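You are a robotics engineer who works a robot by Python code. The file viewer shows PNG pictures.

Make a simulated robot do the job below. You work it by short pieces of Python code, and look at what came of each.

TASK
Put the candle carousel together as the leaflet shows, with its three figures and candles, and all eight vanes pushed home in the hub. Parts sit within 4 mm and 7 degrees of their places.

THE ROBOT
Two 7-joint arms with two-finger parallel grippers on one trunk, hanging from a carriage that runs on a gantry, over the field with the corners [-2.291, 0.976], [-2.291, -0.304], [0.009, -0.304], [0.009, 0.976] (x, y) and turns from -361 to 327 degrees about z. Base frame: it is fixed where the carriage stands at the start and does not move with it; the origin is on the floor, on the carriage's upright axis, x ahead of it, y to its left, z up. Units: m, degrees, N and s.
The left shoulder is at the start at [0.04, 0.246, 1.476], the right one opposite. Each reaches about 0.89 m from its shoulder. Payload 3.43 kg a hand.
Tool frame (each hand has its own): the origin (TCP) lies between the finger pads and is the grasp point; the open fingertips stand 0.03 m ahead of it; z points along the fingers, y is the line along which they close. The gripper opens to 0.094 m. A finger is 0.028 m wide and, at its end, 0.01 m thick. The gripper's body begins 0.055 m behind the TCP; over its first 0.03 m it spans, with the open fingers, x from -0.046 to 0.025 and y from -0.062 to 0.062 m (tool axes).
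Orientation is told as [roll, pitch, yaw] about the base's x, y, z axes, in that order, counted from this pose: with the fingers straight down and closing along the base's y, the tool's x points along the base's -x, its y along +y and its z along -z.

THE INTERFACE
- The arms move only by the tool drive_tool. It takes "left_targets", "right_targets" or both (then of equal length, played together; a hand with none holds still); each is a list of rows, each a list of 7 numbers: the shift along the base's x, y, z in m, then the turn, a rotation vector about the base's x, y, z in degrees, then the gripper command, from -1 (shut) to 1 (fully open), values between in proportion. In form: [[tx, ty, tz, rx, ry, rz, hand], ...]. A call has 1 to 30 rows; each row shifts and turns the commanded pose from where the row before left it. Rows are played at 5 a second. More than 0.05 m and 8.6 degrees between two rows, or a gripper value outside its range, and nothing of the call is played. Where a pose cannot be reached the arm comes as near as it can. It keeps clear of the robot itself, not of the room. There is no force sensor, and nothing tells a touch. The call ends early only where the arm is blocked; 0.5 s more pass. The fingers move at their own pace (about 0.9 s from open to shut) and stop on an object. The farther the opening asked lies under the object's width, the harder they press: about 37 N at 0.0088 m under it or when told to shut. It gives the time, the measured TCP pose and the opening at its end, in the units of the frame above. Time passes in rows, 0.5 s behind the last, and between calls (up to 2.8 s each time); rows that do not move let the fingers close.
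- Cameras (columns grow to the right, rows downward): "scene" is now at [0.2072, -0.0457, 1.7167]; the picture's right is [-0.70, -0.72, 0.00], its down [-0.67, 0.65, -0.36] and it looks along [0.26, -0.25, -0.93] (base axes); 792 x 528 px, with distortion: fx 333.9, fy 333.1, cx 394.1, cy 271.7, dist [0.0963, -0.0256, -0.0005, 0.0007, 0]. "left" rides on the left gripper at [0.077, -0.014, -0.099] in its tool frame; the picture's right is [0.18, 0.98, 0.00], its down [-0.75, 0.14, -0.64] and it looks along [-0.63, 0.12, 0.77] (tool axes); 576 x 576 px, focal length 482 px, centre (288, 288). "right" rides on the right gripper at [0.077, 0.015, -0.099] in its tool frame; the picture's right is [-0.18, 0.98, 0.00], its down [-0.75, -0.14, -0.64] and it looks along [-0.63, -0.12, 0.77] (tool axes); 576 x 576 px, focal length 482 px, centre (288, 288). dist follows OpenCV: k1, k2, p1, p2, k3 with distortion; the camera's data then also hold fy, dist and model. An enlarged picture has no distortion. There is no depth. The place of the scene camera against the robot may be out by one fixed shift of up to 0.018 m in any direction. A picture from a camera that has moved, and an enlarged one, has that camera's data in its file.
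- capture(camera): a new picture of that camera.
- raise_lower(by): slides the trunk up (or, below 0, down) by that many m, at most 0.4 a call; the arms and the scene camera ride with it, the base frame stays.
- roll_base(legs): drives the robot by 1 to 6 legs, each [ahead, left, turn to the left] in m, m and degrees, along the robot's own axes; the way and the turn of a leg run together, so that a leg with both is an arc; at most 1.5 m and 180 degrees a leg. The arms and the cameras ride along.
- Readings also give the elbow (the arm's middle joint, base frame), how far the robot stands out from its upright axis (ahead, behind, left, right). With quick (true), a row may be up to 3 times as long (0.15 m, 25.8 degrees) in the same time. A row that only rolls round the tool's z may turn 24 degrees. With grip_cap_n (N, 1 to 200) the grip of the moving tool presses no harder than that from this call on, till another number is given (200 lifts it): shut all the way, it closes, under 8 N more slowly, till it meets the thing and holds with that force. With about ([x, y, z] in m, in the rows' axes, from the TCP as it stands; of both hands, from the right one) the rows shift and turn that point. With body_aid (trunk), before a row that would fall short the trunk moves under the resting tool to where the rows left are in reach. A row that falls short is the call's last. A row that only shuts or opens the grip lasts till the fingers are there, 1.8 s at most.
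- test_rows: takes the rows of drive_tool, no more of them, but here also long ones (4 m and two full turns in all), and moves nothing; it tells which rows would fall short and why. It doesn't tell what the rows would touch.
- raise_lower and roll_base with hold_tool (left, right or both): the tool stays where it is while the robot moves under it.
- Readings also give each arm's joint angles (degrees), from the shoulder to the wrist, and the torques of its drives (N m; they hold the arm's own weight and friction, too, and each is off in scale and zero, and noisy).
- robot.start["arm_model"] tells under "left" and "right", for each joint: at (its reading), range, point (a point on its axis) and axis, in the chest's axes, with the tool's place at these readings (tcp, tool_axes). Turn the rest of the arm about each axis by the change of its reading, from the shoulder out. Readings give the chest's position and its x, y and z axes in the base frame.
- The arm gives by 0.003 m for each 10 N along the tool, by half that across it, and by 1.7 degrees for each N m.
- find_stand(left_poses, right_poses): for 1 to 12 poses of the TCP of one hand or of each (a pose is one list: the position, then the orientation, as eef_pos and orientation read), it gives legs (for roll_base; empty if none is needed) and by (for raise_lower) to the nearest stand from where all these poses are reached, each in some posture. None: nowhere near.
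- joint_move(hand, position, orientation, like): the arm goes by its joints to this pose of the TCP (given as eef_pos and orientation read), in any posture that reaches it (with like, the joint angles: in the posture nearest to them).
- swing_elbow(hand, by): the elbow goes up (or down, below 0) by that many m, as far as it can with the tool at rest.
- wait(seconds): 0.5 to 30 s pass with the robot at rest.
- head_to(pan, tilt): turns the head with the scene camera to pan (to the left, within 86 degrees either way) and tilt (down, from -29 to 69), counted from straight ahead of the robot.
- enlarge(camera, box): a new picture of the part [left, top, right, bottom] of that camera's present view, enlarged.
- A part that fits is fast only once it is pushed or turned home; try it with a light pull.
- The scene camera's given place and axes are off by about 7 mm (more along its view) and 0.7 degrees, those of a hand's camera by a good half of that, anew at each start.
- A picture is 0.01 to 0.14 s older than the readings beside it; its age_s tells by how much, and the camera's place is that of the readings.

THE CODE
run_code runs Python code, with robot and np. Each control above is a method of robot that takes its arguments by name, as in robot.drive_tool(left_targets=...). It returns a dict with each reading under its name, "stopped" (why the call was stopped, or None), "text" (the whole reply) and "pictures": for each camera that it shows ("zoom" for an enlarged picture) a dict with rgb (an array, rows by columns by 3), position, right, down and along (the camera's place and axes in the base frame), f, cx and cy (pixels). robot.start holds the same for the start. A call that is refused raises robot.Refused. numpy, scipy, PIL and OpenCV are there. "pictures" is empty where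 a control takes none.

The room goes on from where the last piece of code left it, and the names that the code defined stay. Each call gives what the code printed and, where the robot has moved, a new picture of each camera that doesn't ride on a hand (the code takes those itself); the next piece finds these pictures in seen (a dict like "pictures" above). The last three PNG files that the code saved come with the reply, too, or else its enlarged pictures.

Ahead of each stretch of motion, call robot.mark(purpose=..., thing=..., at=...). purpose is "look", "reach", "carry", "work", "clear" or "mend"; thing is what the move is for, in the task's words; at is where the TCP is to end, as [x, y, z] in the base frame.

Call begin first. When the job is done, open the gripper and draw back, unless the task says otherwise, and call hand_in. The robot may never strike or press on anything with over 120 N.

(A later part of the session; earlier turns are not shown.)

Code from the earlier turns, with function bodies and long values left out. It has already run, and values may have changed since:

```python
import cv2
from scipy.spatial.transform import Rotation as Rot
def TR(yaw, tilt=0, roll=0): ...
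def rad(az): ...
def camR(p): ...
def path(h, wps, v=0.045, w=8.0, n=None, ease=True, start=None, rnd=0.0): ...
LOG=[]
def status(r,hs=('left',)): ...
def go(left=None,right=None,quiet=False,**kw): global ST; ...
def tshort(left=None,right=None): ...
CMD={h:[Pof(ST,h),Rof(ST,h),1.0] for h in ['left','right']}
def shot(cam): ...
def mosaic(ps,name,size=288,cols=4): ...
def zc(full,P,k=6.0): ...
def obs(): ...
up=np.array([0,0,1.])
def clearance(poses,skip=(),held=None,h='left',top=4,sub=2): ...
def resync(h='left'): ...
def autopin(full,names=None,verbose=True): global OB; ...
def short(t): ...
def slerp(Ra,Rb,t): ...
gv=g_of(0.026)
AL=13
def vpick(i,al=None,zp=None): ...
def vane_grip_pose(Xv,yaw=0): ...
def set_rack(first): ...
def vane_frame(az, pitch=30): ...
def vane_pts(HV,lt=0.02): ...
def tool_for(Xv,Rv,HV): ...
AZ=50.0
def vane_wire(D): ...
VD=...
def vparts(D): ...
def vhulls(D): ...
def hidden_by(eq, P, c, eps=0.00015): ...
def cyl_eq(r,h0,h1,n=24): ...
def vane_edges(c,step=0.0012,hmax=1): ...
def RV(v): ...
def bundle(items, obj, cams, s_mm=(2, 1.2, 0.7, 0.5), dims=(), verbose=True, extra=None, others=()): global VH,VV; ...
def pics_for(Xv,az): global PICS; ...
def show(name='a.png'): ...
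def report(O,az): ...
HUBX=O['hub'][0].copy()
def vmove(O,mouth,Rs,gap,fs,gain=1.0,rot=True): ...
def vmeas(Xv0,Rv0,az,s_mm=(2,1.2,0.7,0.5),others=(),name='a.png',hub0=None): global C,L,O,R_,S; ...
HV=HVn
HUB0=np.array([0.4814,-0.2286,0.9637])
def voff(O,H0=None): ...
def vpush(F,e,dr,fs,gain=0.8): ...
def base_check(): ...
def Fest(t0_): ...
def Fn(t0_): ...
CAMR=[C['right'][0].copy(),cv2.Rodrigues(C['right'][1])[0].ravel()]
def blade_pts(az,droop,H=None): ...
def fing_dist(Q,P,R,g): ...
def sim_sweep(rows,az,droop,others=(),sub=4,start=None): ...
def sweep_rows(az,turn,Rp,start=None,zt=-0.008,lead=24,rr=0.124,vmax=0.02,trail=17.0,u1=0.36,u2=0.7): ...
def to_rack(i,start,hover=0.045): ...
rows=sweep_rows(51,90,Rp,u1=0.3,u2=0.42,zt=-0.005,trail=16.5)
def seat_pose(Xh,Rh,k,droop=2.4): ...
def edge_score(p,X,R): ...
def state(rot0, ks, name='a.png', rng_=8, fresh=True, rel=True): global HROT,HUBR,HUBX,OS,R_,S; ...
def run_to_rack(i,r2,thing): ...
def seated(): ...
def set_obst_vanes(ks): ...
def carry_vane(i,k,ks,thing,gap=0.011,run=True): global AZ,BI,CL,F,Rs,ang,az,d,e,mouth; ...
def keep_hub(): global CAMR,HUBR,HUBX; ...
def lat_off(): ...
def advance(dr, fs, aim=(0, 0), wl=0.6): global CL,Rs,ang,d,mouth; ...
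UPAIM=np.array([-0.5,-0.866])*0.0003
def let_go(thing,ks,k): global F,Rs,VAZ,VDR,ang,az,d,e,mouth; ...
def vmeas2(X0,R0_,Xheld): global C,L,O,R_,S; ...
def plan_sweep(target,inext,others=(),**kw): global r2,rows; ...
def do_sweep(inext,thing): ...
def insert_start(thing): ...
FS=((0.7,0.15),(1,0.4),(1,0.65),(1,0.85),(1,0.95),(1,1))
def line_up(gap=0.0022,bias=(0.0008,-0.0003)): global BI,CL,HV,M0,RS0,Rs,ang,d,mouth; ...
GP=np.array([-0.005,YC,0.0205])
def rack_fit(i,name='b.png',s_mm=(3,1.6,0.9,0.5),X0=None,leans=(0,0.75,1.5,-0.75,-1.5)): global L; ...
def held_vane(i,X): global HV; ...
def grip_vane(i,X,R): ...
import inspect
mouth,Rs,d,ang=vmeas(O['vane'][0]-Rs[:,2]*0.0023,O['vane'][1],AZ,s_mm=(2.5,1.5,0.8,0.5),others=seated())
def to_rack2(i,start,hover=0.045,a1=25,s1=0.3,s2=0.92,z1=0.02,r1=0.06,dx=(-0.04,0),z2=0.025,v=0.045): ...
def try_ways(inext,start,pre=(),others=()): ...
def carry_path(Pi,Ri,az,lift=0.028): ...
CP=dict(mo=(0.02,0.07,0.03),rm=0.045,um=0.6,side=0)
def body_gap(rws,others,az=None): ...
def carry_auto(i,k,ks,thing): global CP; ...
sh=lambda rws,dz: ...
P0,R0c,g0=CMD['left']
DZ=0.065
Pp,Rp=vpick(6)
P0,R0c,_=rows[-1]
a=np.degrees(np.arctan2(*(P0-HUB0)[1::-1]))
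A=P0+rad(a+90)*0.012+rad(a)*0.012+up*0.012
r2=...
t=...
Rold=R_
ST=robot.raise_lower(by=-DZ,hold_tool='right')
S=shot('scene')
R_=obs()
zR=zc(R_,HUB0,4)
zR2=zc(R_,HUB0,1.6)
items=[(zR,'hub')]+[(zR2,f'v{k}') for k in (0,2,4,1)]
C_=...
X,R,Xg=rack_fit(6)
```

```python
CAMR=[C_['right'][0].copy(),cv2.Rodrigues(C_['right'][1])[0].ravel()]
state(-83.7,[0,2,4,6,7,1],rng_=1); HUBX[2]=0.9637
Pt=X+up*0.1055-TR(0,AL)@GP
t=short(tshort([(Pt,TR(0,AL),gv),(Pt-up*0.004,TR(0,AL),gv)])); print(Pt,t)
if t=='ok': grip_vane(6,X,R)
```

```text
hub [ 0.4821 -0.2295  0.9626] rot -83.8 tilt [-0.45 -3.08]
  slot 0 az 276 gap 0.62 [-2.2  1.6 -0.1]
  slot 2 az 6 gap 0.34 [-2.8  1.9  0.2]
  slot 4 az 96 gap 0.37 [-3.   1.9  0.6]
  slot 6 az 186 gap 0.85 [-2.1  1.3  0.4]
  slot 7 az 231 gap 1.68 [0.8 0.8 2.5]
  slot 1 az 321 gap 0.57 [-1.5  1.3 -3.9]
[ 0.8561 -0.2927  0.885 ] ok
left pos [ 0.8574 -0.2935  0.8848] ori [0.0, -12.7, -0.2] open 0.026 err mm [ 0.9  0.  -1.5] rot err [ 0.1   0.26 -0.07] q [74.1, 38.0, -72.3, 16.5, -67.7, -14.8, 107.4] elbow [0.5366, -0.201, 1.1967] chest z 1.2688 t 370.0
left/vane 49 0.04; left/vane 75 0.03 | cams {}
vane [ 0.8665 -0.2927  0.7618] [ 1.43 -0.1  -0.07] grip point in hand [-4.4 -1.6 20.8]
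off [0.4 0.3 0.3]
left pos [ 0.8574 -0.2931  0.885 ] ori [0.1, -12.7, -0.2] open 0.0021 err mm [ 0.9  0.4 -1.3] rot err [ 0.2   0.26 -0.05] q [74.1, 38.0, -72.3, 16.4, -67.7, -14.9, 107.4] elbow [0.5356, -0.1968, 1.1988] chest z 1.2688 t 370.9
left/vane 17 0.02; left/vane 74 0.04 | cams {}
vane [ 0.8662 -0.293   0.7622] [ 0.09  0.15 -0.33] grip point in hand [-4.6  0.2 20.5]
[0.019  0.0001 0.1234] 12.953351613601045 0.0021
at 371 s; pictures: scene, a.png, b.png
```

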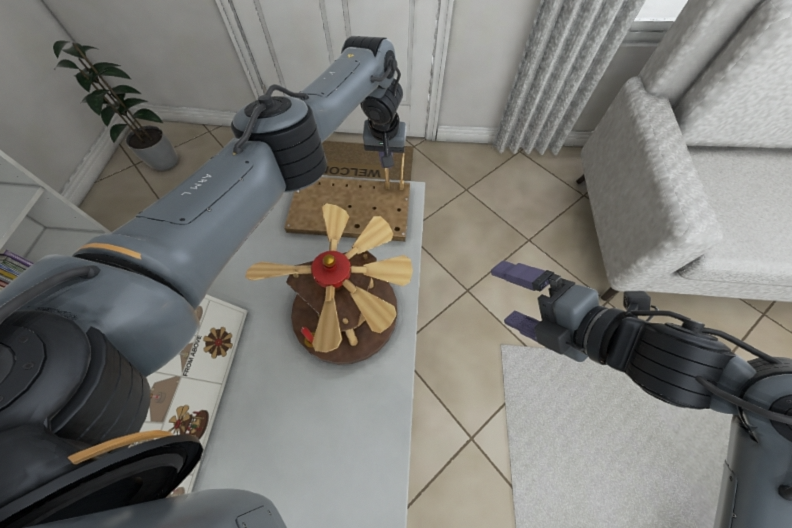

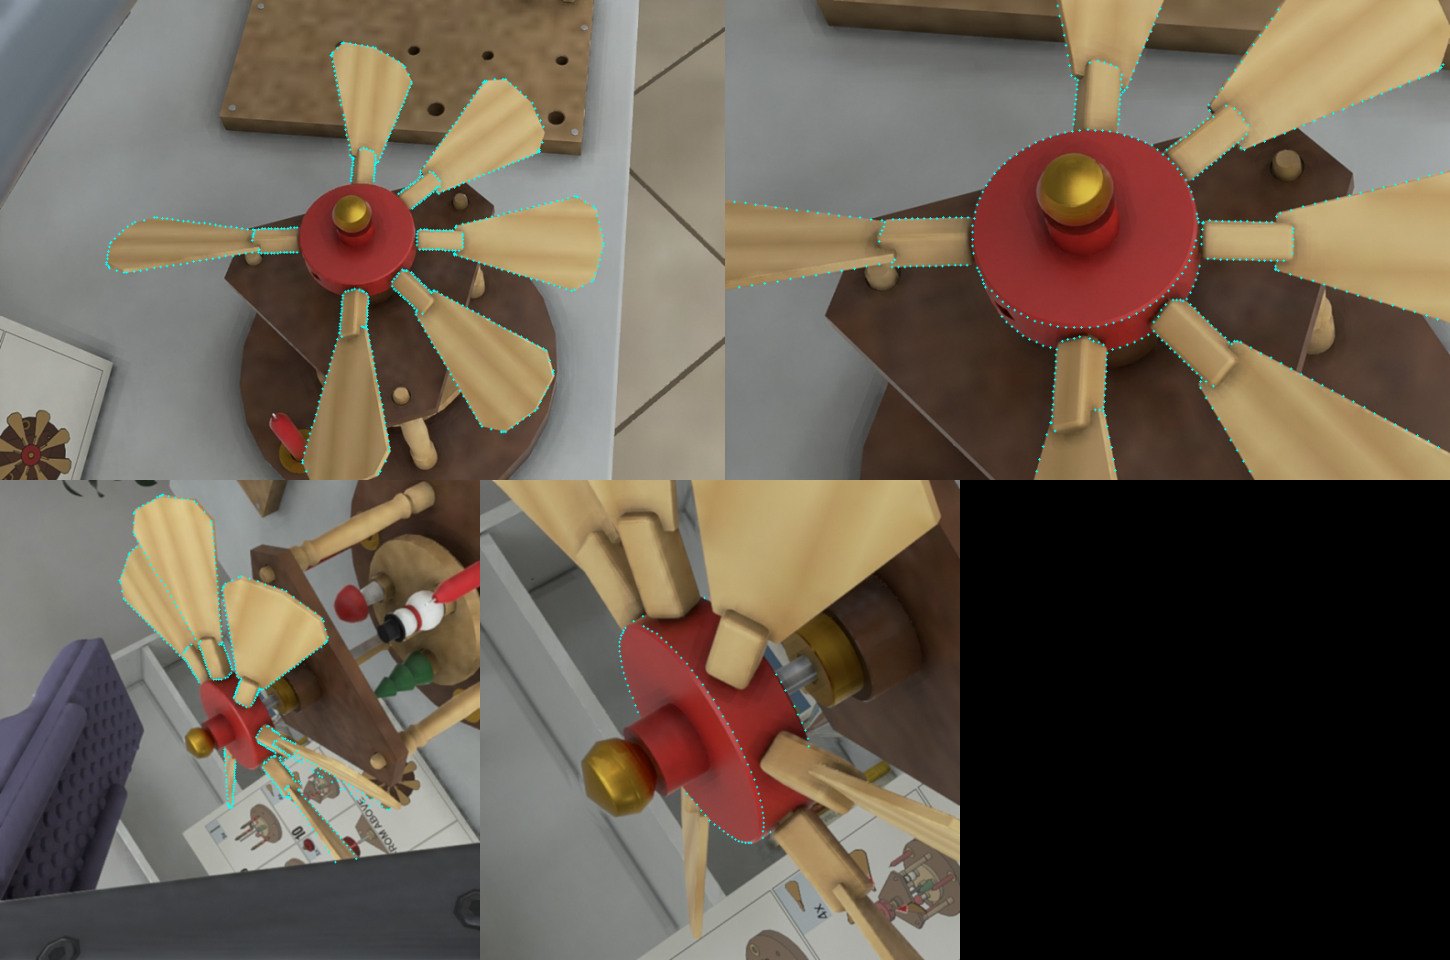

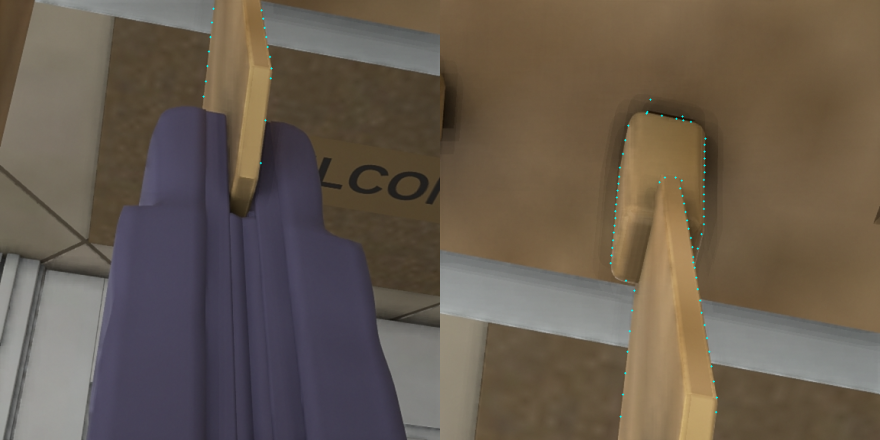

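```python
src=inspect.getsource(state)
src=src.replace("obj[f'v{k}']=[*seat_pose(HUB0,Rh,k),0.002,0.03]","Xs_,Rs_=seat_pose(HUB0+[0.0003,-0.0007,-0.001],Rh,k); obj[f'v{k}']=[Xs_+Rs_[:,2]*0.0004,Rs_@rv([-2.4,2.0,0]),0.002,0.03]").replace("np.radians(1.75)","np.radians(2.8)").replace("s_mm=(3,1.6,0.9,0.6)","s_mm=(2.4,1.5,0.9,0.6)").replace("list(cv2.Rodrigues(Rs.T@Rv)[0].ravel()/0.025)","list((cv2.Rodrigues(Rs.T@Rv)[0].ravel()-np.radians([-2.4,2.0,0]))/0.02)")
STATE_SRC=src; exec(src)
state(-83.7,[0,2,4,6,7,1],rng_=1,name='b.png'); HUBX[2]=0.9633
carry_auto(6,3,[0,2,4,6,7,1],'seventh vane')
```

```text
hub [ 0.4824 -0.2298  0.9621] rot -83.7 tilt [-0.44 -3.06]
  slot 0 az 276 gap 0.66 [-2.3  1.7 -0.2]
  slot 2 az 6 gap 0.46 [-2.8  2.   0.2]
  slot 4 az 96 gap 0.60 [-3.1  2.1  0.5]
  slot 6 az 186 gap 0.88 [-2.6  1.8  0.1]
  slot 7 az 231 gap 0.79 [-2.3  1.5  0.2]
  slot 1 az 321 gap 0.54 [-2.3  1.6 -0.6]
az 51.3 17 row 11, 13, 14 (row 11: joint 3 at its end (1 is at the shoulder); short by 0.029 m and 7.0 degrees; another posture of the arm re hubd 4 (vane, row 16); v7_2 19 (finger, row 0); v7_1 19 (finger, row 0); v7_0 20 (finger, row 0); v7_3 21 (finger, row 0); sv2_0 23 (vane, row 16)
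sv2_0 23 (vane, row 16); sv2_4 25 (vane, row 12); sv4_0 26 (vane, row 16); knob 28 (vane, row 16); sv2_1 29 (vane, row 16); sv2_3 30 (vane, row 13); sv4_1 32 (vane, row 16); shaft 35 (vane, row 16)
az 51.3 17 row 11, 13, 14 (row 11: joint 3 at its end (1 is at the shoulder); short by 0.029 m and 7.0 degrees; another posture of the arm re hubd 4 (vane, row 16); v7_2 19 (finger, row 0); v7_1 19 (finger, row 0); v7_0 20 (finger, row 0); v7_3 21 (finger, row 0); sv2_0 23 (vane, row 16)
at 371 s; pictures: scene, b.png
```

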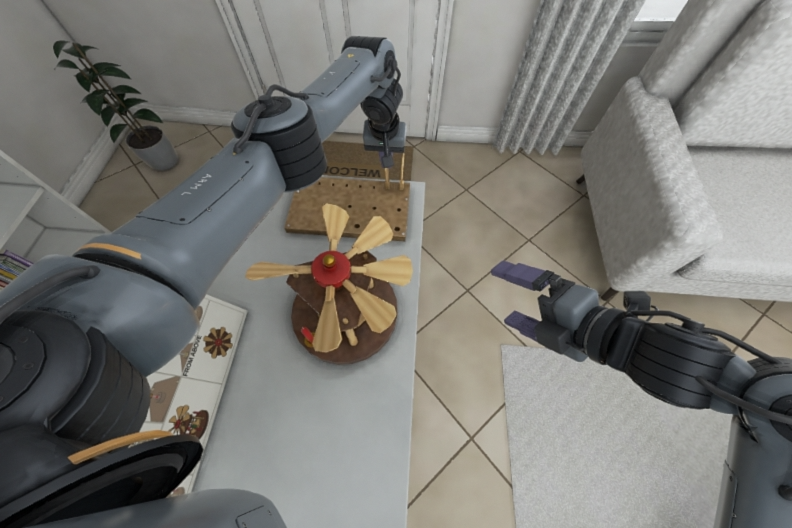

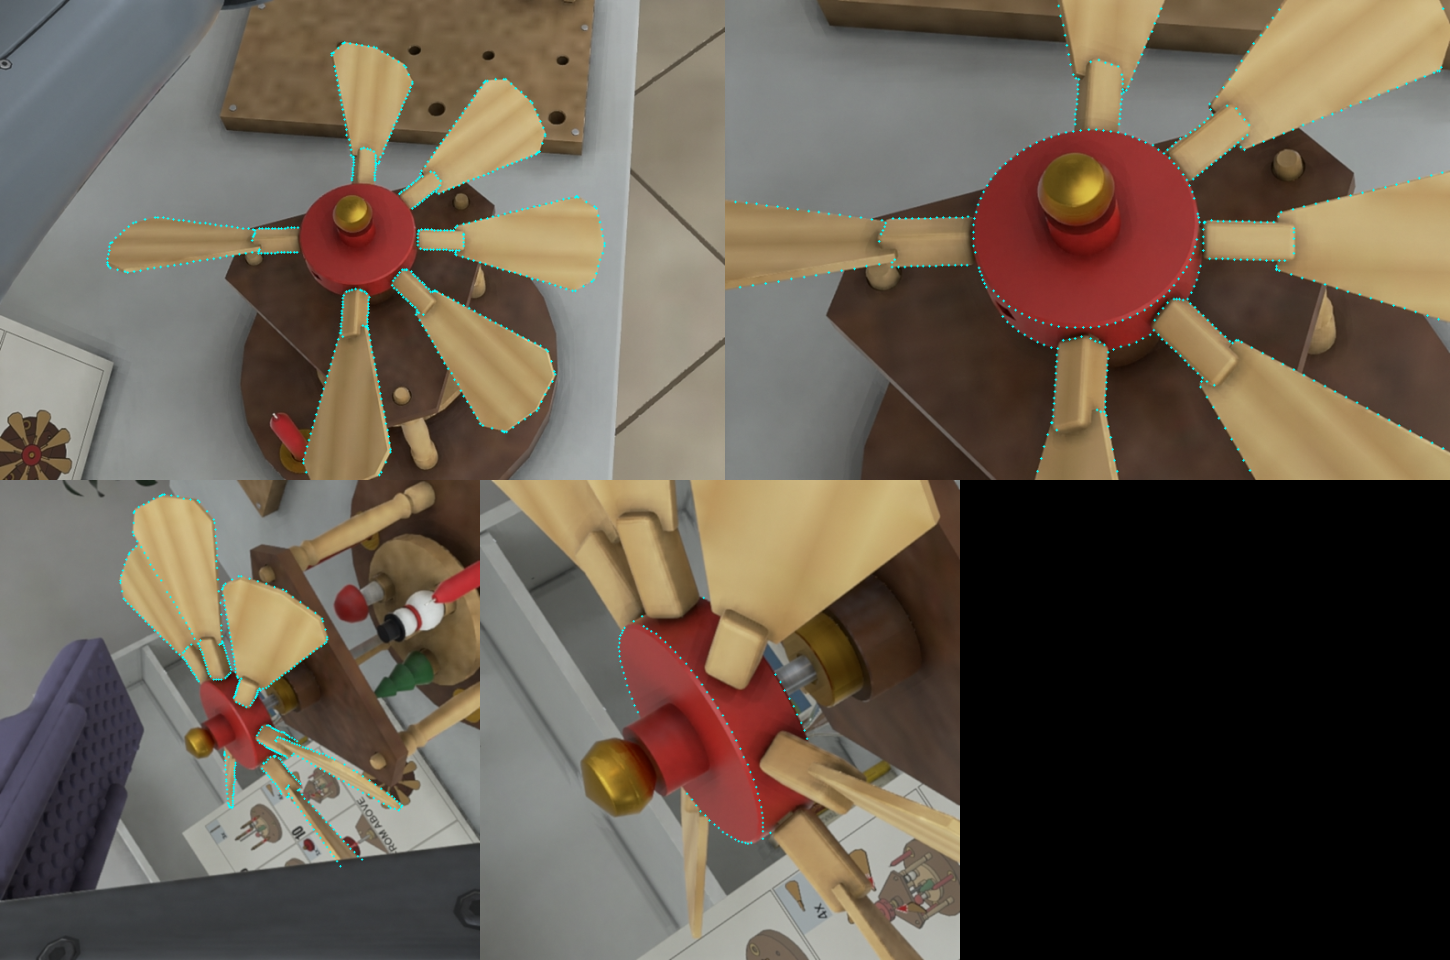

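```python
Xv=HUBX+Rs[:,2]*(0.035+0.008+VD['lt']); Pi,Ri=tool_for(Xv,Rs,HV); Ph_=Pi-Rs[:,2]*(0.008+VD['lt']+0.002)
def scan_carry(opts):
    global CP
    for mo,rm,um in opts:
        CP=dict(mo=mo,rm=rm,um=um,side=0); p=carry_path(Pi,Ri,AZ); t=short(tshort(p+[(Ph_,Ri,-1)]))
        print(mo,rm,um,len(p),t[:75],'|',clearance(p,held=vane_pts(HV),skip=('table','rack','v7','hubd'),top=3,sub=3))
scan_carry([((0.02,0.11,0.0),0.045,0.6),((0.02,0.11,0.0),0.045,0.4),((0.02,0.11,0.03),0.045,0.4),((-0.01,0.11,0.0),0.045,0.4),((-0.01,0.11,0.02),0.045,0.5),((0.02,0.11,-0.01),0.045,0.75),((-0.02,0.10,0.02),0.04,0.3),((0.0,0.12,0.01),0.04,0.25),((-0.03,0.11,0.03),0.04,0.45)])
```

```text
(0.02, 0.11, 0.0) 0.045 0.6 17 row 12, 13, 14, 15 (row 12: joint 3 at its end (1 is at the shoulder); shor | sv2_0 23 (vane, row 16); sv4_0 26 (vane, row 16); knob 28 (vane, row 16)
(0.02, 0.11, 0.0) 0.045 0.4 19 row 14, 15, 16, 17 (row 14: joint 3 at its end (1 is at the shoulder); shor | sv2_0 23 (vane, row 18); sv4_0 26 (vane, row 18); knob 28 (vane, row 18)
(0.02, 0.11, 0.03) 0.045 0.4 20 row 15, 16, 17, 18 (row 15: joint 3, 5 at its end (1 is at the shoulder); s | sv2_0 23 (vane, row 19); sv4_0 26 (vane, row 19); knob 28 (vane, row 19)
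(-0.01, 0.11, 0.0) 0.045 0.4 20 row 16, 17, 18 (row 16: joint 3 at its end (1 is at the shoulder); short by | sv2_0 23 (vane, row 19); sv4_0 26 (vane, row 19); knob 28 (vane, row 19)
(-0.01, 0.11, 0.02) 0.045 0.5 19 row 14, 15, 16, 17 (row 14: joint 3, 5 at its end (1 is at the shoulder); s | sv2_0 23 (vane, row 18); sv4_0 26 (vane, row 18); knob 28 (vane, row 18)
(0.02, 0.11, -0.01) 0.045 0.75 18 row 15, 16 (row 15: joint 3 at its end (1 is at the shoulder); short by 0.0 | sv2_0 23 (vane, row 17); sv2_4 24 (vane, row 14); sv4_0 26 (vane, row 17)
(-0.02, 0.1, 0.02) 0.04 0.3 21 ok | sv2_0 23 (vane, row 20); sv4_0 26 (vane, row 20); knob 28 (vane, row 20)
(0.0, 0.12, 0.01) 0.04 0.25 21 ok | sv2_0 23 (vane, row 20); sv4_0 26 (vane, row 20); knob 28 (vane, row 20)
(-0.03, 0.11, 0.03) 0.04 0.45 19 ok | sv2_0 23 (vane, row 18); sv4_0 26 (vane, row 18); knob 28 (vane, row 18)
at 371 s; pictures: scene
```

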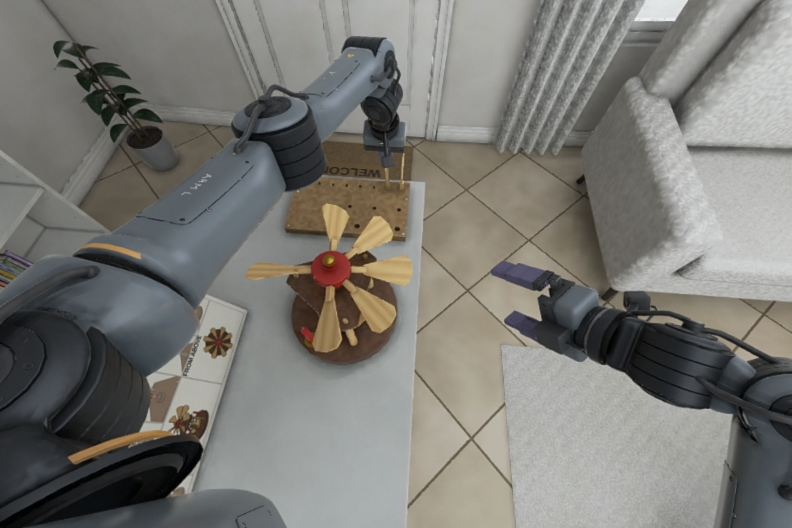

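```python
from scipy.optimize import least_squares
AM=robot.start['arm_model']['left']; q0m=np.array(AM['at']); RG=np.array(AM['range'])
def FKl(q,chest=None):
    Rm=np.eye(3); t=np.zeros(3); pts=[]
    for j in range(7):
        a=np.array(AM['axis'][j]); p=np.array(AM['point'][j]); Rj=Rot.from_rotvec(a/np.linalg.norm(a)*np.radians(q[j]-q0m[j])).as_matrix()
        pts.append(Rm@p+t); t=Rm@(p-Rj@p)+t; Rm=Rm@Rj
    P=Rm@np.array(AM['tcp'])+t; R_t=Rm@np.array(AM['tool_axes']).T
    cp=np.array(ST['chest position']) if chest is None else chest; ca=np.array(ST['chest axes']).T
    return cp+ca@P,ca@R_t,[cp+ca@p for p in pts]
print([k for k in ST.keys()][:30])
q=np.array(ST['left_joint angles']); print(FKl(q)[0],ST['left_eef_pos'])
def family(P,R_t,chest=None,qs=range(-40,171,15),q=np.array([45,80,-100,56,-60,100,100.])):
    for q1 in qs:
        def res(x):
            p,r,_=FKl(np.r_[q1,x],chest); return np.r_[(p-P)*1000,np.degrees(Rot.from_matrix(r@R_t.T).as_rotvec())*3]
        s=least_squares(res,np.array([80,-55-q1,56,-60,100,100.]),bounds=([-23,-260,2,-130,-150,-200],[89.9,147,144,130,150,200]))
        if np.abs(s.fun).max()<0.5: qq=np.r_[q1,s.x]; print('   ',np.round(qq),'margin %.0f'%np.min(np.minimum(qq-RG[:,0],RG[:,1]-qq)),np.round(FKl(qq,chest)[2][3],3))
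for nm,P in (('Pm',Pi+rad(AZ)*0.04),('Pi',Pi),('Ph',Ph_)): print(nm); family(P,Ri)
```

```text
['stopped', 'text', 'clock', 'left_eef_pos', 'left_orientation', 'left_opening', 'left_joint angles', 'left_joint torques', 'left_elbow', 'right_eef_pos', 'right_orientation', 'right_opening', 'right_joint angles', 'right_joint torques', 'right_elbow', "left joints allow a turn about the tool's z of", 'trunk travel left (down, up)', 'robot x, y, heading', 'stands out', 'chest position', 'chest axes', 'head pan, tilt', 'pictures']
[ 0.858  -0.295   0.8855] [0.8574, -0.2931, 0.885]
Pm
    [  95.   69. -175.   55.  -66.  129.   79.] margin -28 [0.521 0.    1.249]
    [ 110.   83. -166.   59.  -54.  108.  106.] margin -19 [0.485 0.064 1.257]
    [ 125.   86. -177.   61.  -48.  105.  115.] margin -30 [0.474 0.078 1.257]
    [ 140.   87. -191.   62.  -45.  104.  119.] margin -44 [0.47  0.084 1.257]
    [ 155.   88. -205.   63.  -43.  103.  121.] margin -58 [0.467 0.087 1.257]
    [ 170.   88. -220.   63.  -41.  102.  123.] margin -73 [0.465 0.09  1.257]
Pi
    [ 110.   85. -160.   66.  -72.  102.   93.] margin -13 [0.481 0.069 1.255]
    [ 125.   88. -171.   67.  -68.   99.  100.] margin -24 [0.472 0.081 1.254]
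    [ 140.   88. -185.   68.  -66.   98.  102.] margin -38 [0.469 0.085 1.254]
    [ 155.   89. -200.   68.  -65.   97.  104.] margin -53 [0.467 0.087 1.254]
    [ 170.   89. -215.   69.  -64.   97.  105.] margin -68 [0.465 0.089 1.254]
Ph
    [-40.  86.   4.  71. -80.  89.  95.] margin 4 [0.455 0.097 1.233]
    [-25.  87. -11.  70. -83.  89.  92.] margin 1 [0.46  0.093 1.233]
    [-10.  87. -27.  69. -85.  90.  89.] margin -1 [0.463 0.089 1.233]
    [  5.  87. -43.  69. -86.  91.  87.] margin -2 [0.466 0.086 1.233]
    [ 20.  87. -59.  68. -87.  92.  86.] margin -3 [0.468 0.083 1.234]
    [ 35.  87. -75.  68. -88.  93.  84.] margin -4 [0.471 0.08  1.234]
    [ 50.  87. -91.  68. -89.  94.  82.] margin -5 [0.474 0.077 1.236]
    [  65.   86. -108.   67.  -90.   96.   80.] margin -6 [0.478 0.072 1.238]
    [  80.   85. -126.   67.  -91.   99.   77.] margin -7 [0.483 0.065 1.241]
    [  95.   81. -148.   67.  -91.  105.   72.] margin -7 [0.495 0.049 1.249]
at 371 s; pictures: none, as the robot has not moved
```

```python
def carry_path(Pi,Ri,az,lift=0.028):
    P0,R0c,_=CMD['left']; Pm=Pi+rad(az)*CP['rm']; A=P0+[-0.008,0.012,0.002]; mid=(A+Pm)/2+CP['mo']
    return path('left',[(A,slerp(R0c,Ri,0.05),-1),(mid,slerp(R0c,Ri,CP['um']),-1),(Pm,Ri,-1),(Pi,Ri,-1)],start=(P0,R0c,-1),v=0.042,w=8)
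def recal_right(ks,good):
    global S,R_,CAMR
    S=shot('scene'); autopin(S); R_=obs(); zR=zc(R_,HUB0,4); zR2=zc(R_,HUB0,1.6)
    O_,C_=bundle([(zR,'hub')]+[(zR2,f'v{k}') for k in good],{k:[v[0],v[1],1e-5,1e-4] for k,v in OS.items() if k=='hub' or int(k[1:]) in good},dict(right=[CAMR[0],CAMR[1],0.003,0.006]),s_mm=(4,2.5,1.5,0.8,0.5),others=[OS[f'v{k}'] for k in ks if k not in good])
    CAMR=[C_['right'][0].copy(),cv2.Rodrigues(C_['right'][1])[0].ravel()]
robot.mark(purpose='carry',thing='seventh vane',at=[float(x) for x in Pi])
ST=robot.raise_lower(by=DZ,hold_tool='right'); LOG.append(ST['text']); status(ST,['left']); resync('left'); resync('right')
recal_right([0,2,4,6,7,1],(0,2,4,1))
scan_carry([((0.02,0.11,0.03),0.045,0.6),((0.01,0.11,0.02),0.045,0.55),((0.0,0.11,0.02),0.04,0.5)])
```

```text
left pos [ 0.8569 -0.2945  0.9488] ori [0.0, -12.7, -0.2] open 0.0021 err mm [-0.5 -1.2 62.9] rot err [-0.06  0.05 -0.07] q [73.9, 38.9, -70.4, 18.1, -68.3, -16.6, 107.5] elbow [0.5376, -0.192, 1.2618] chest z 1.3301 t 372.6
scene pin ['s1', 's2', 's3', 's4', 'kC'] [-0.22  0.53  0.45] [-0.045  0.031  0.001] res 0.28
right/hub 83 0.05; right/v0 94 0.09; right/v2 50 0.12; right/v4 40 0.10; right/v1 92 0.13 | cams {'right': ([1.1, -3.2, -2.1], [0.01, -0.01, 0.12])}
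(0.02, 0.11, 0.03) 0.045 0.6 14 ok | sv2_0 23 (vane, row 13); sv2_4 25 (vane, row 9); sv4_0 26 (vane, row 13)
(0.01, 0.11, 0.02) 0.045 0.55 15 ok | sv2_0 23 (vane, row 14); sv4_0 26 (vane, row 14); knob 28 (vane, row 14)
(0.0, 0.11, 0.02) 0.04 0.5 15 ok | sv2_0 23 (vane, row 14); sv4_0 26 (vane, row 14); knob 28 (vane, row 14)
at 373 s; pictures: scene, 2761_zoom.png, 2763_zoom.png, 2764_zoom.png
```

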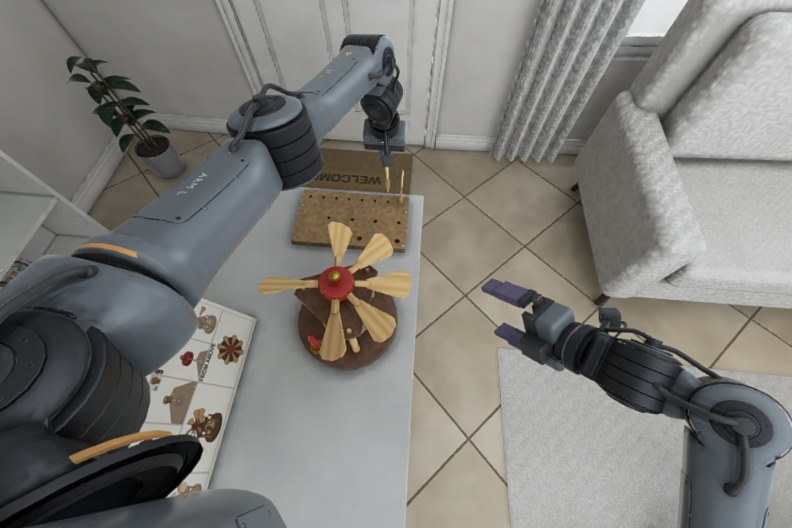

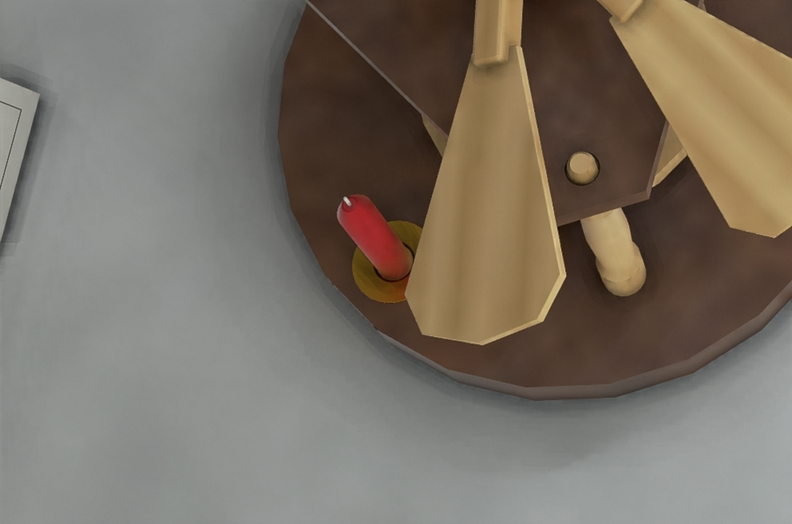

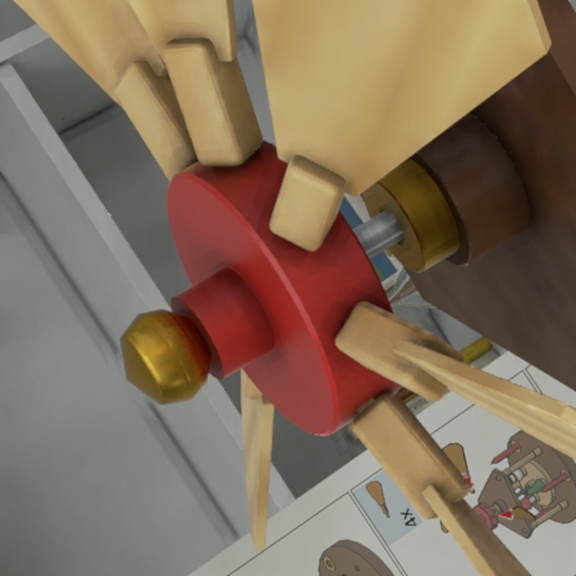

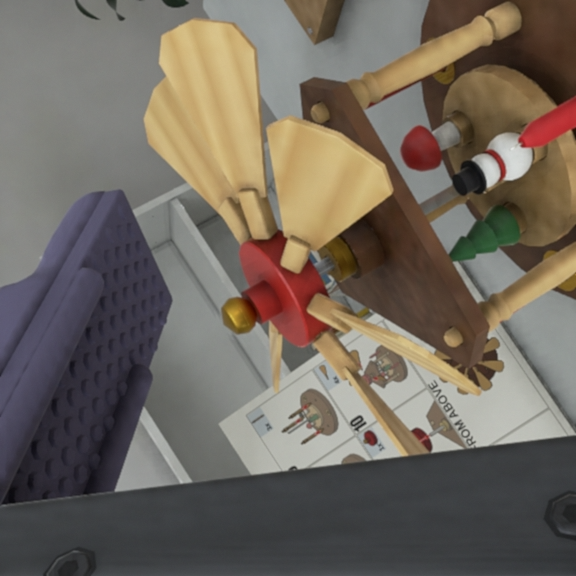

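```python
CP=dict(mo=(0.01,0.11,0.02),rm=0.045,um=0.55,side=0)
carry_vane(6,3,[0,2,4,6,7,1],'seventh vane',gap=0.008)
```

```text
az 51.3 15 ok hubd 4 (vane, row 14); sv2_0 23 (vane, row 14); sv4_0 26 (vane, row 14); knob 28 (vane, row 14); sv2_4 29 (vane, row 10); sv2_1 29 (vane, row 14)
left pos [ 0.5931 -0.0802  0.9787] ori [-79.1, 29.7, -22.1] open 0.0021 err mm [ 0.4 -0.1  1.9] rot err [-0.03 -0.26 -0.01] q [54.7, 80.4, -108.5, 57.2, -63.5, 102.1, 97.2] elbow [0.484, 0.0541, 1.272] chest z 1.3296 t 376.1
left/hub 75 0.16; left/vane 90 0.04; left/vane 51 0.06; scene/hub 113 0.05; scene/vane 96 0.05; scene/vane 121 0.04; right/hub 88 0.04; right/vane 98 0.07 | cams {'left': ([1.7, 0.4, -1.5], [0.22, 0.3, 0.03]), 'right': ([0.8, -2.8, -1.4], [0.08, -0.03, 0.14])}
in hand [ 18.96   0.09 122.36] [ 0.   -0.03 -0.15]
slot az 51.8 hub [ 0.4817 -0.2298  0.9634] tilt [-0.37 -2.95] | tip (x,y,gap) mm [ 2.29 -1.12 12.24] ang [0.59 0.14 0.1 ] shoulder gap 30.91
at 376 s; pictures: scene, a.png
```

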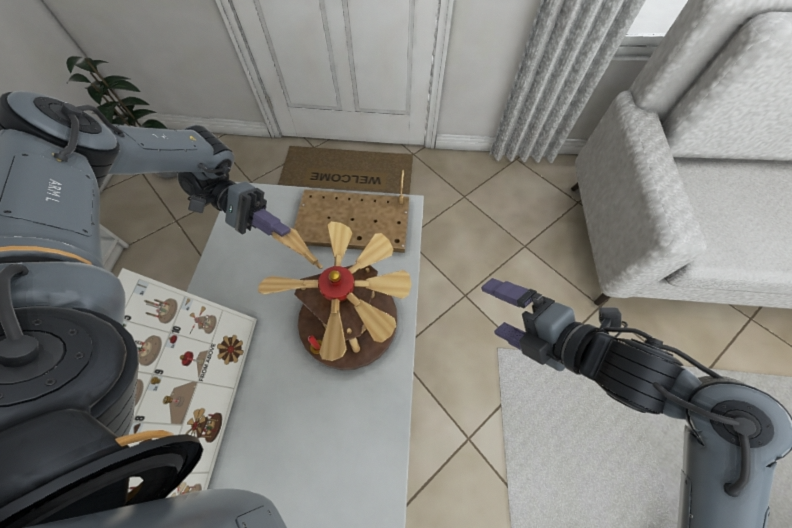

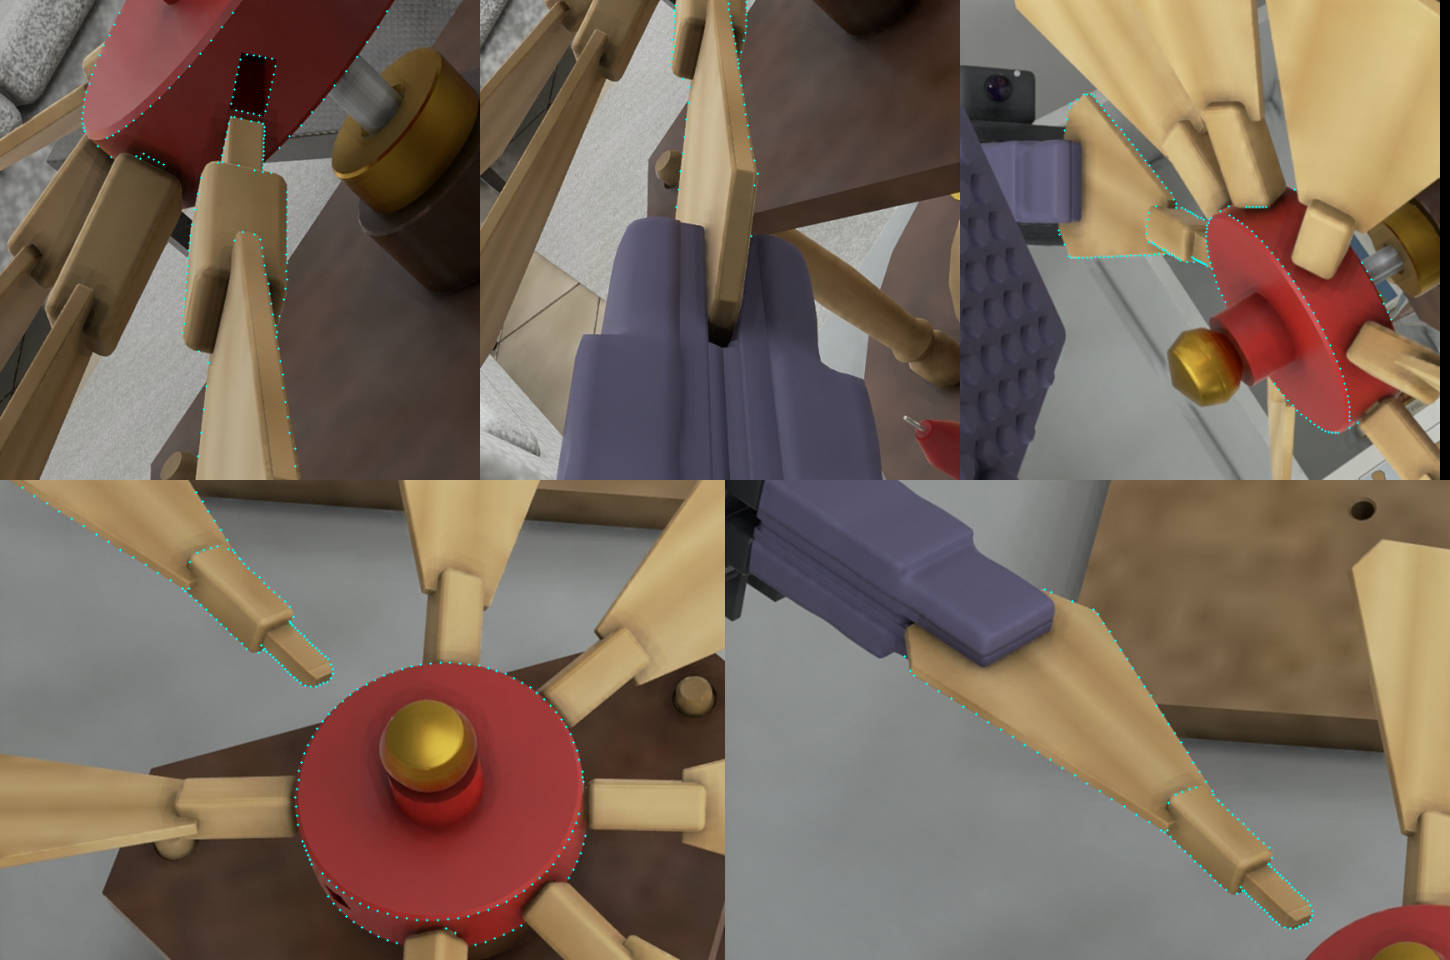

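```python
insert_start('seventh vane')
```

```text
left pos [ 0.583  -0.0862  0.9768] ori [-79.7, 29.9, -21.8] open 0.0021 err mm [-0.2 -1.3  1.1] rot err [-0.03 -0.05  0.17] q [51.5, 79.9, -105.1, 58.1, -70.3, 101.9, 90.7] elbow [0.486, 0.0548, 1.2663] chest z 1.3296 t 377.0
left/hub 55 0.09; left/vane 90 0.04; left/vane 33 0.05; scene/hub 111 0.06; scene/vane 89 0.08; scene/vane 110 0.05; right/hub 91 0.05; right/vane 77 0.07 | cams {'left': ([1.7, 1.3, -0.5], [0.4, 0.38, 0.14]), 'right': ([0.9, -2.5, -1.2], [0.09, -0.04, 0.15])}
in hand [ 18.79   0.13 123.  ] [-0.07  0.19 -0.13]
slot az 51.1 hub [ 0.4817 -0.2298  0.9637] tilt [-0.33 -2.86] | tip (x,y,gap) mm [-1.35  0.48  0.88] ang [-0.61 -0.62  0.25] shoulder gap 19.55
steer [ 0.81 -0.29]
[0.5799, -0.0926, 0.9757] [5.7, 15.12, 5.76, -2.45, -0.54, 0.95, -0.09]
left/hub 49 0.08; left/vane 76 0.04; left/vane 39 0.04; scene/hub 126 0.05; scene/vane 78 0.06; scene/vane 99 0.05; right/hub 92 0.05; right/vane 74 0.09 | cams {'left': ([0.2, -0.2, -1.3], [0.39, 0.2, 0.16]), 'right': ([0.7, -2.4, -1.0], [0.1, -0.05, 0.15])}
in hand [ 19.1    0.02 122.22] [-0.13  0.25 -0.02]
slot az 50.6 hub [ 0.4814 -0.23    0.964 ] tilt [ 0.94 -2.8 ] | tip (x,y,gap) mm [-0.67  0.3  -5.31] ang [-0.14 -1.46 -0.71] shoulder gap 13.36
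tip off -0.55 0.34 hub shift [-0.34 -0.19 -0.27]
at 378 s; pictures: scene, a.png
```

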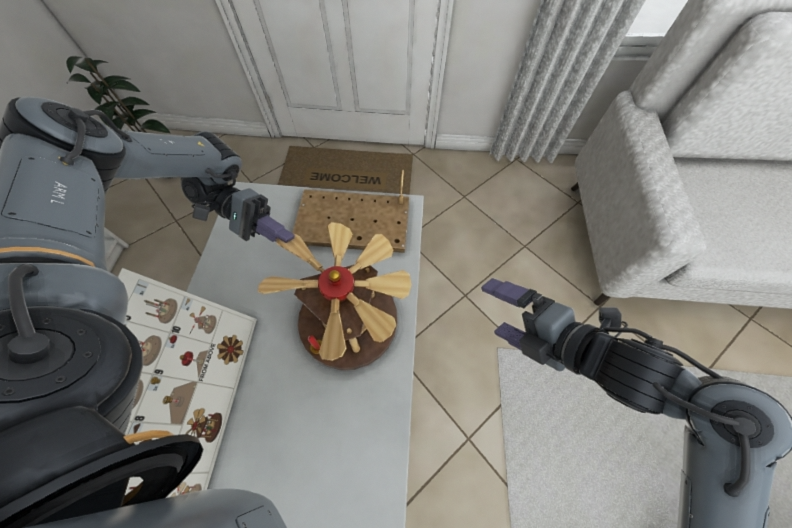

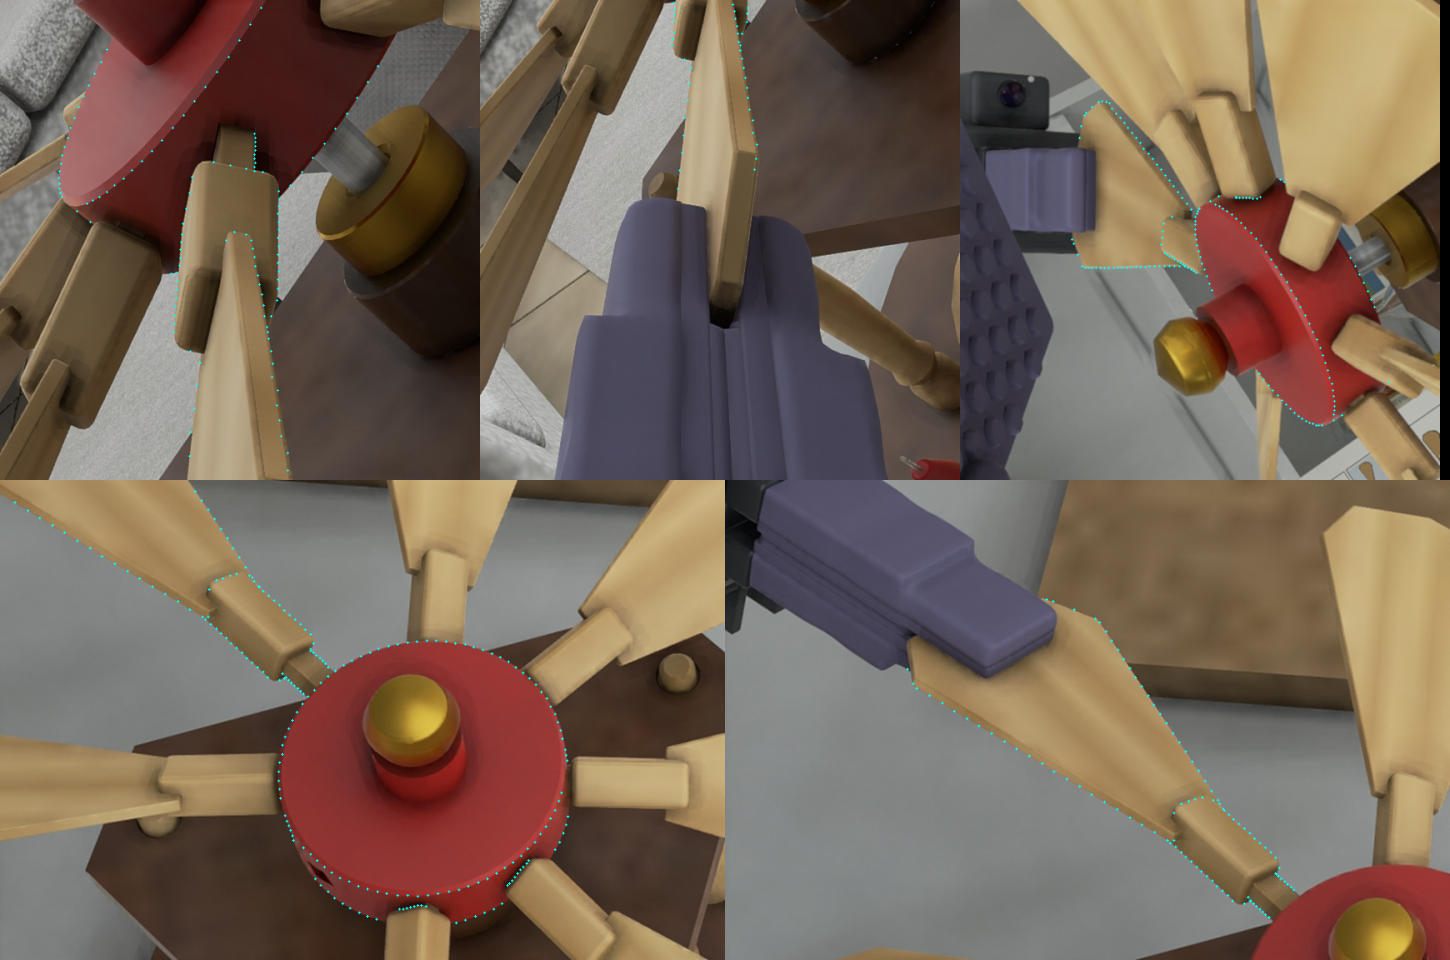

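```python
advance(d[2]+VD['lt']+0.0012,FS,aim=UPAIM)
```

```text
steer [ 0.13 -0.44]
[0.5707, -0.1016, 0.9754] [6.19, 18.29, 6.09, -2.17, -0.61, 0.88, -0.11]
left/hub 50 0.07; left/vane 64 0.04; left/vane 41 0.05; scene/hub 115 0.05; scene/vane 58 0.07; scene/vane 77 0.05; right/hub 98 0.06; right/vane 59 0.07 | cams {'left': ([-0.2, -0.2, -0.6], [0.44, 0.23, 0.5]), 'right': ([0.6, -2.3, -1.0], [0.1, -0.04, 0.16])}
in hand [ 19.29  -0.09 121.68] [-0.26  0.56 -0.05]
slot az 50.6 hub [ 0.4804 -0.2297  0.9641] tilt [ 1.3  -2.52] | tip (x,y,gap) mm [ -0.92   0.34 -18.36] ang [ 0.01 -1.55 -0.84] shoulder gap 0.31
tip off -1.79 0.84 hub shift [-1.2   0.27 -0.66]
at 380 s; pictures: scene, a.png
```

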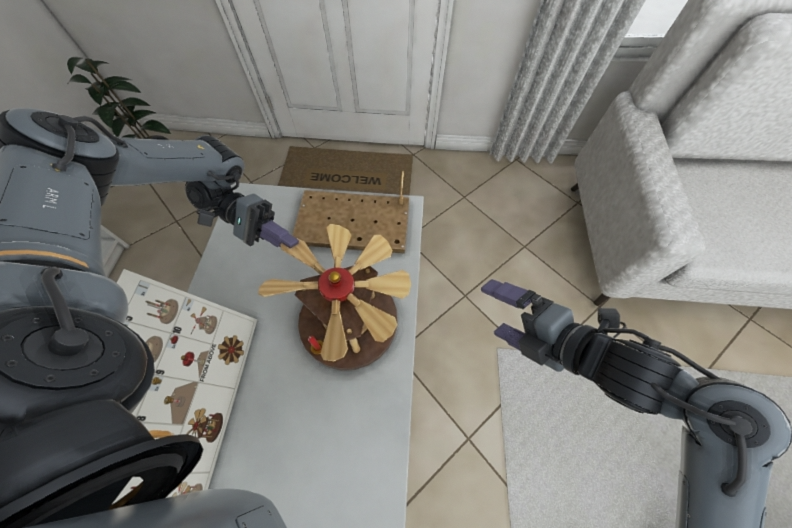

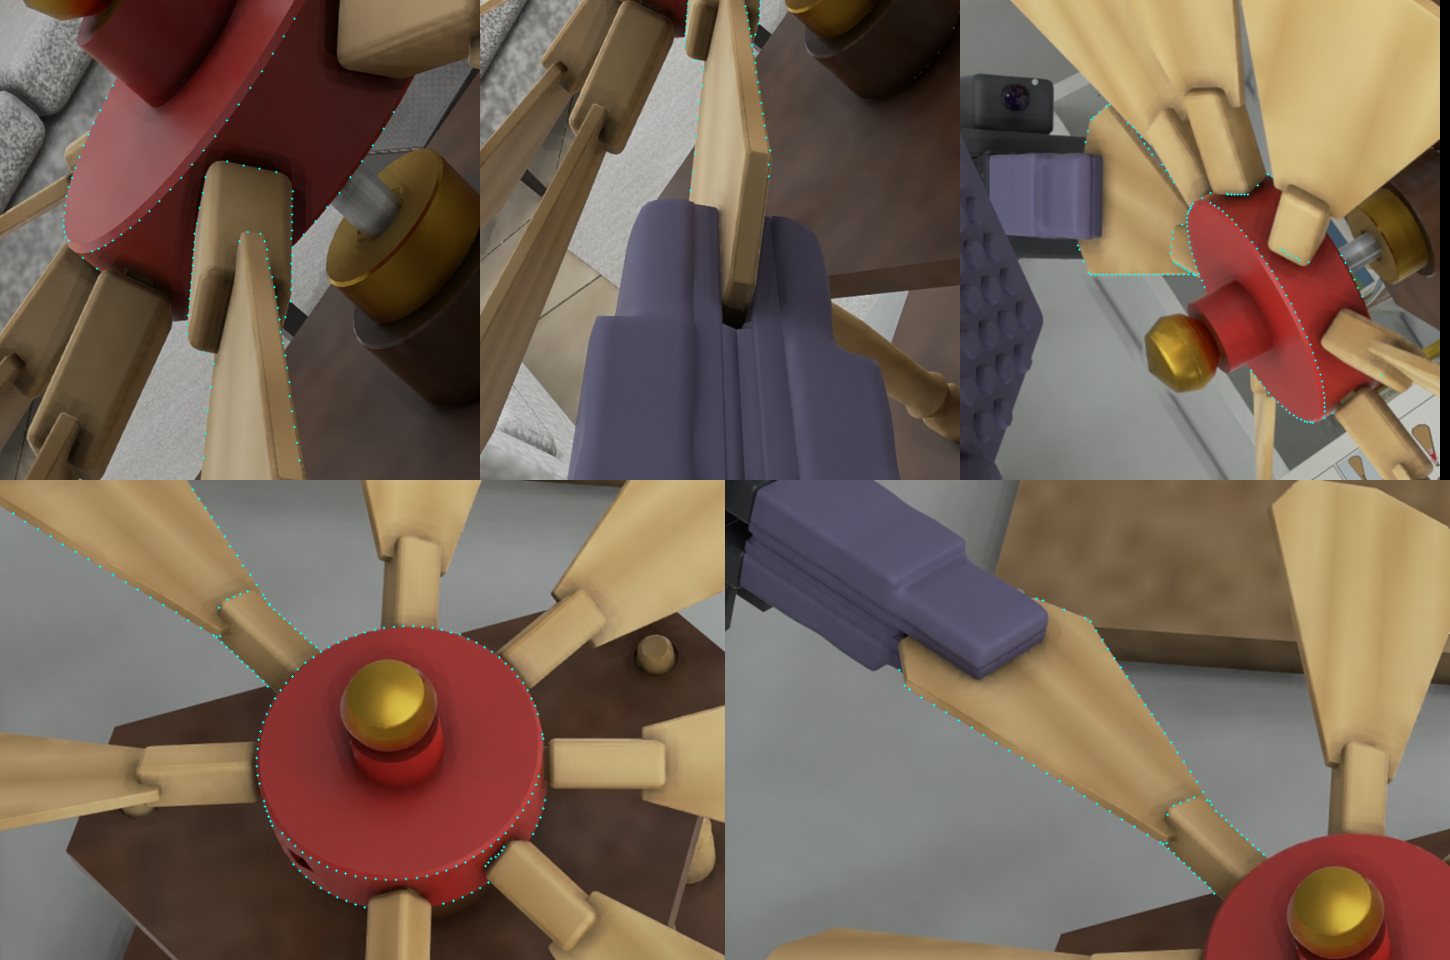

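```python
let_go('seventh vane',[0,2,4,6,7,1,3],3)
print(VAZ,VDR)
OT=(45,135,180,225,270,315)
ok=plan_sweep(-37.5,7,others=OT)
DZ=0.075
Pp,Rp=vpick(7); P0,R0c,_=rows[-1]; a=np.degrees(np.arctan2(*(P0-HUB0)[1::-1])); A=P0+rad(a+90)*0.012+rad(a)*0.012+up*0.012
r2=[(A,R0c,-1)]+path('left',[(A+rad(a+25)*0.06+up*0.02,slerp(R0c,Rp,0.3),gv),(Pp+[-0.04,0,0.045+DZ+0.006],slerp(R0c,Rp,0.92),gv),(Pp+up*(0.045+DZ),Rp,gv)],start=(A,R0c,-1),v=0.045,ease=False)
t=short(tshort(rows+r2)); print(len(rows+r2),t); body_gap(rows+r2,OT)
# stretch needed for the last vane
for dz in (0.055,0.065,0.075,0.085):
    ch=np.array(ST['chest position'])-up*dz; P=np.array([0.857,-0.3335,0.885])
    def res(x):
        p,r,_=FKl(np.r_[74,x],ch); return np.r_[(p-P)*1000,np.degrees(Rot.from_matrix(r@Rp.T).as_rotvec())*3]
    s=least_squares(res,np.array([38,-72,25,-67,-15,107.]),bounds=([-23,-147,2,-84,-115,-172],[147,147,144,84,115,172])); print(dz,np.round(s.x),np.round(np.abs(s.fun).max(),1))
```

```text
left/hub 46 0.05; left/vane 62 0.02; left/vane 59 0.04; scene/hub 119 0.05; scene/vane 60 0.06; scene/vane 83 0.06; right/hub 89 0.04; right/vane 41 0.10 | cams {'left': ([2.6, 1.7, -1.9], [0.07, 0.55, 0.08]), 'right': ([1.0, -2.3, -1.2], [0.08, -0.04, 0.16])}
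slot az 51.3 hub [ 0.4812 -0.2298  0.9637] tilt [ 1.35 -2.61] | tip (x,y,gap) mm [ -1.02  -0.43 -18.11] ang [-3.49  0.87  0.22] shoulder gap 0.52
vane az 52.5 elev -2.21 pitch 32.9 | tip r 15.77 t -0.24 z 1.25 | hub shift [-1.11 -0.53 -0.01]
52.51016773645895 2.20916857332214
20 8 end -39.98983226354105 neighbour 11 [(np.float64(52.5), 7), (np.float64(52.5), 8), (np.float64(52.5), 22), (np.float64(52.5), 27), (np.float64(52.5), 23), (np.float64(52.5), 20), (np.float64(52.5), 3), (np.float64(48.3), 2), (np.float64(40.3), 2)] ok v7_2 22 (finger, row 27); v7_1 22 (finger, row 27); v7_3 27 (finger, row 27)
28 ok
end -40.0 finger-neighbour 11 {'finger': (np.float64(0.0012), 14), 'body': (np.float64(0.0121), 19), 'box': (np.float64(0.0357), 19), 'wrist': (np.float64(0.0529), 19), 'wrist6': (np.float64(0.0951), 19), 'cam': (np.float64(0.0847), 13), 'rod': (np.float64(0.0918), 14)}
0.055 [ 30. -50.   2. -59. -32.  89.] 1.5
0.065 [ 31. -46.   4. -60. -36.  89.] 0.0
0.075 [ 32. -49.   8. -63. -35.  93.] 0.0
0.085 [ 34. -50.  11. -66. -35.  96.] 0.0
at 381 s; pictures: scene, a.png
```

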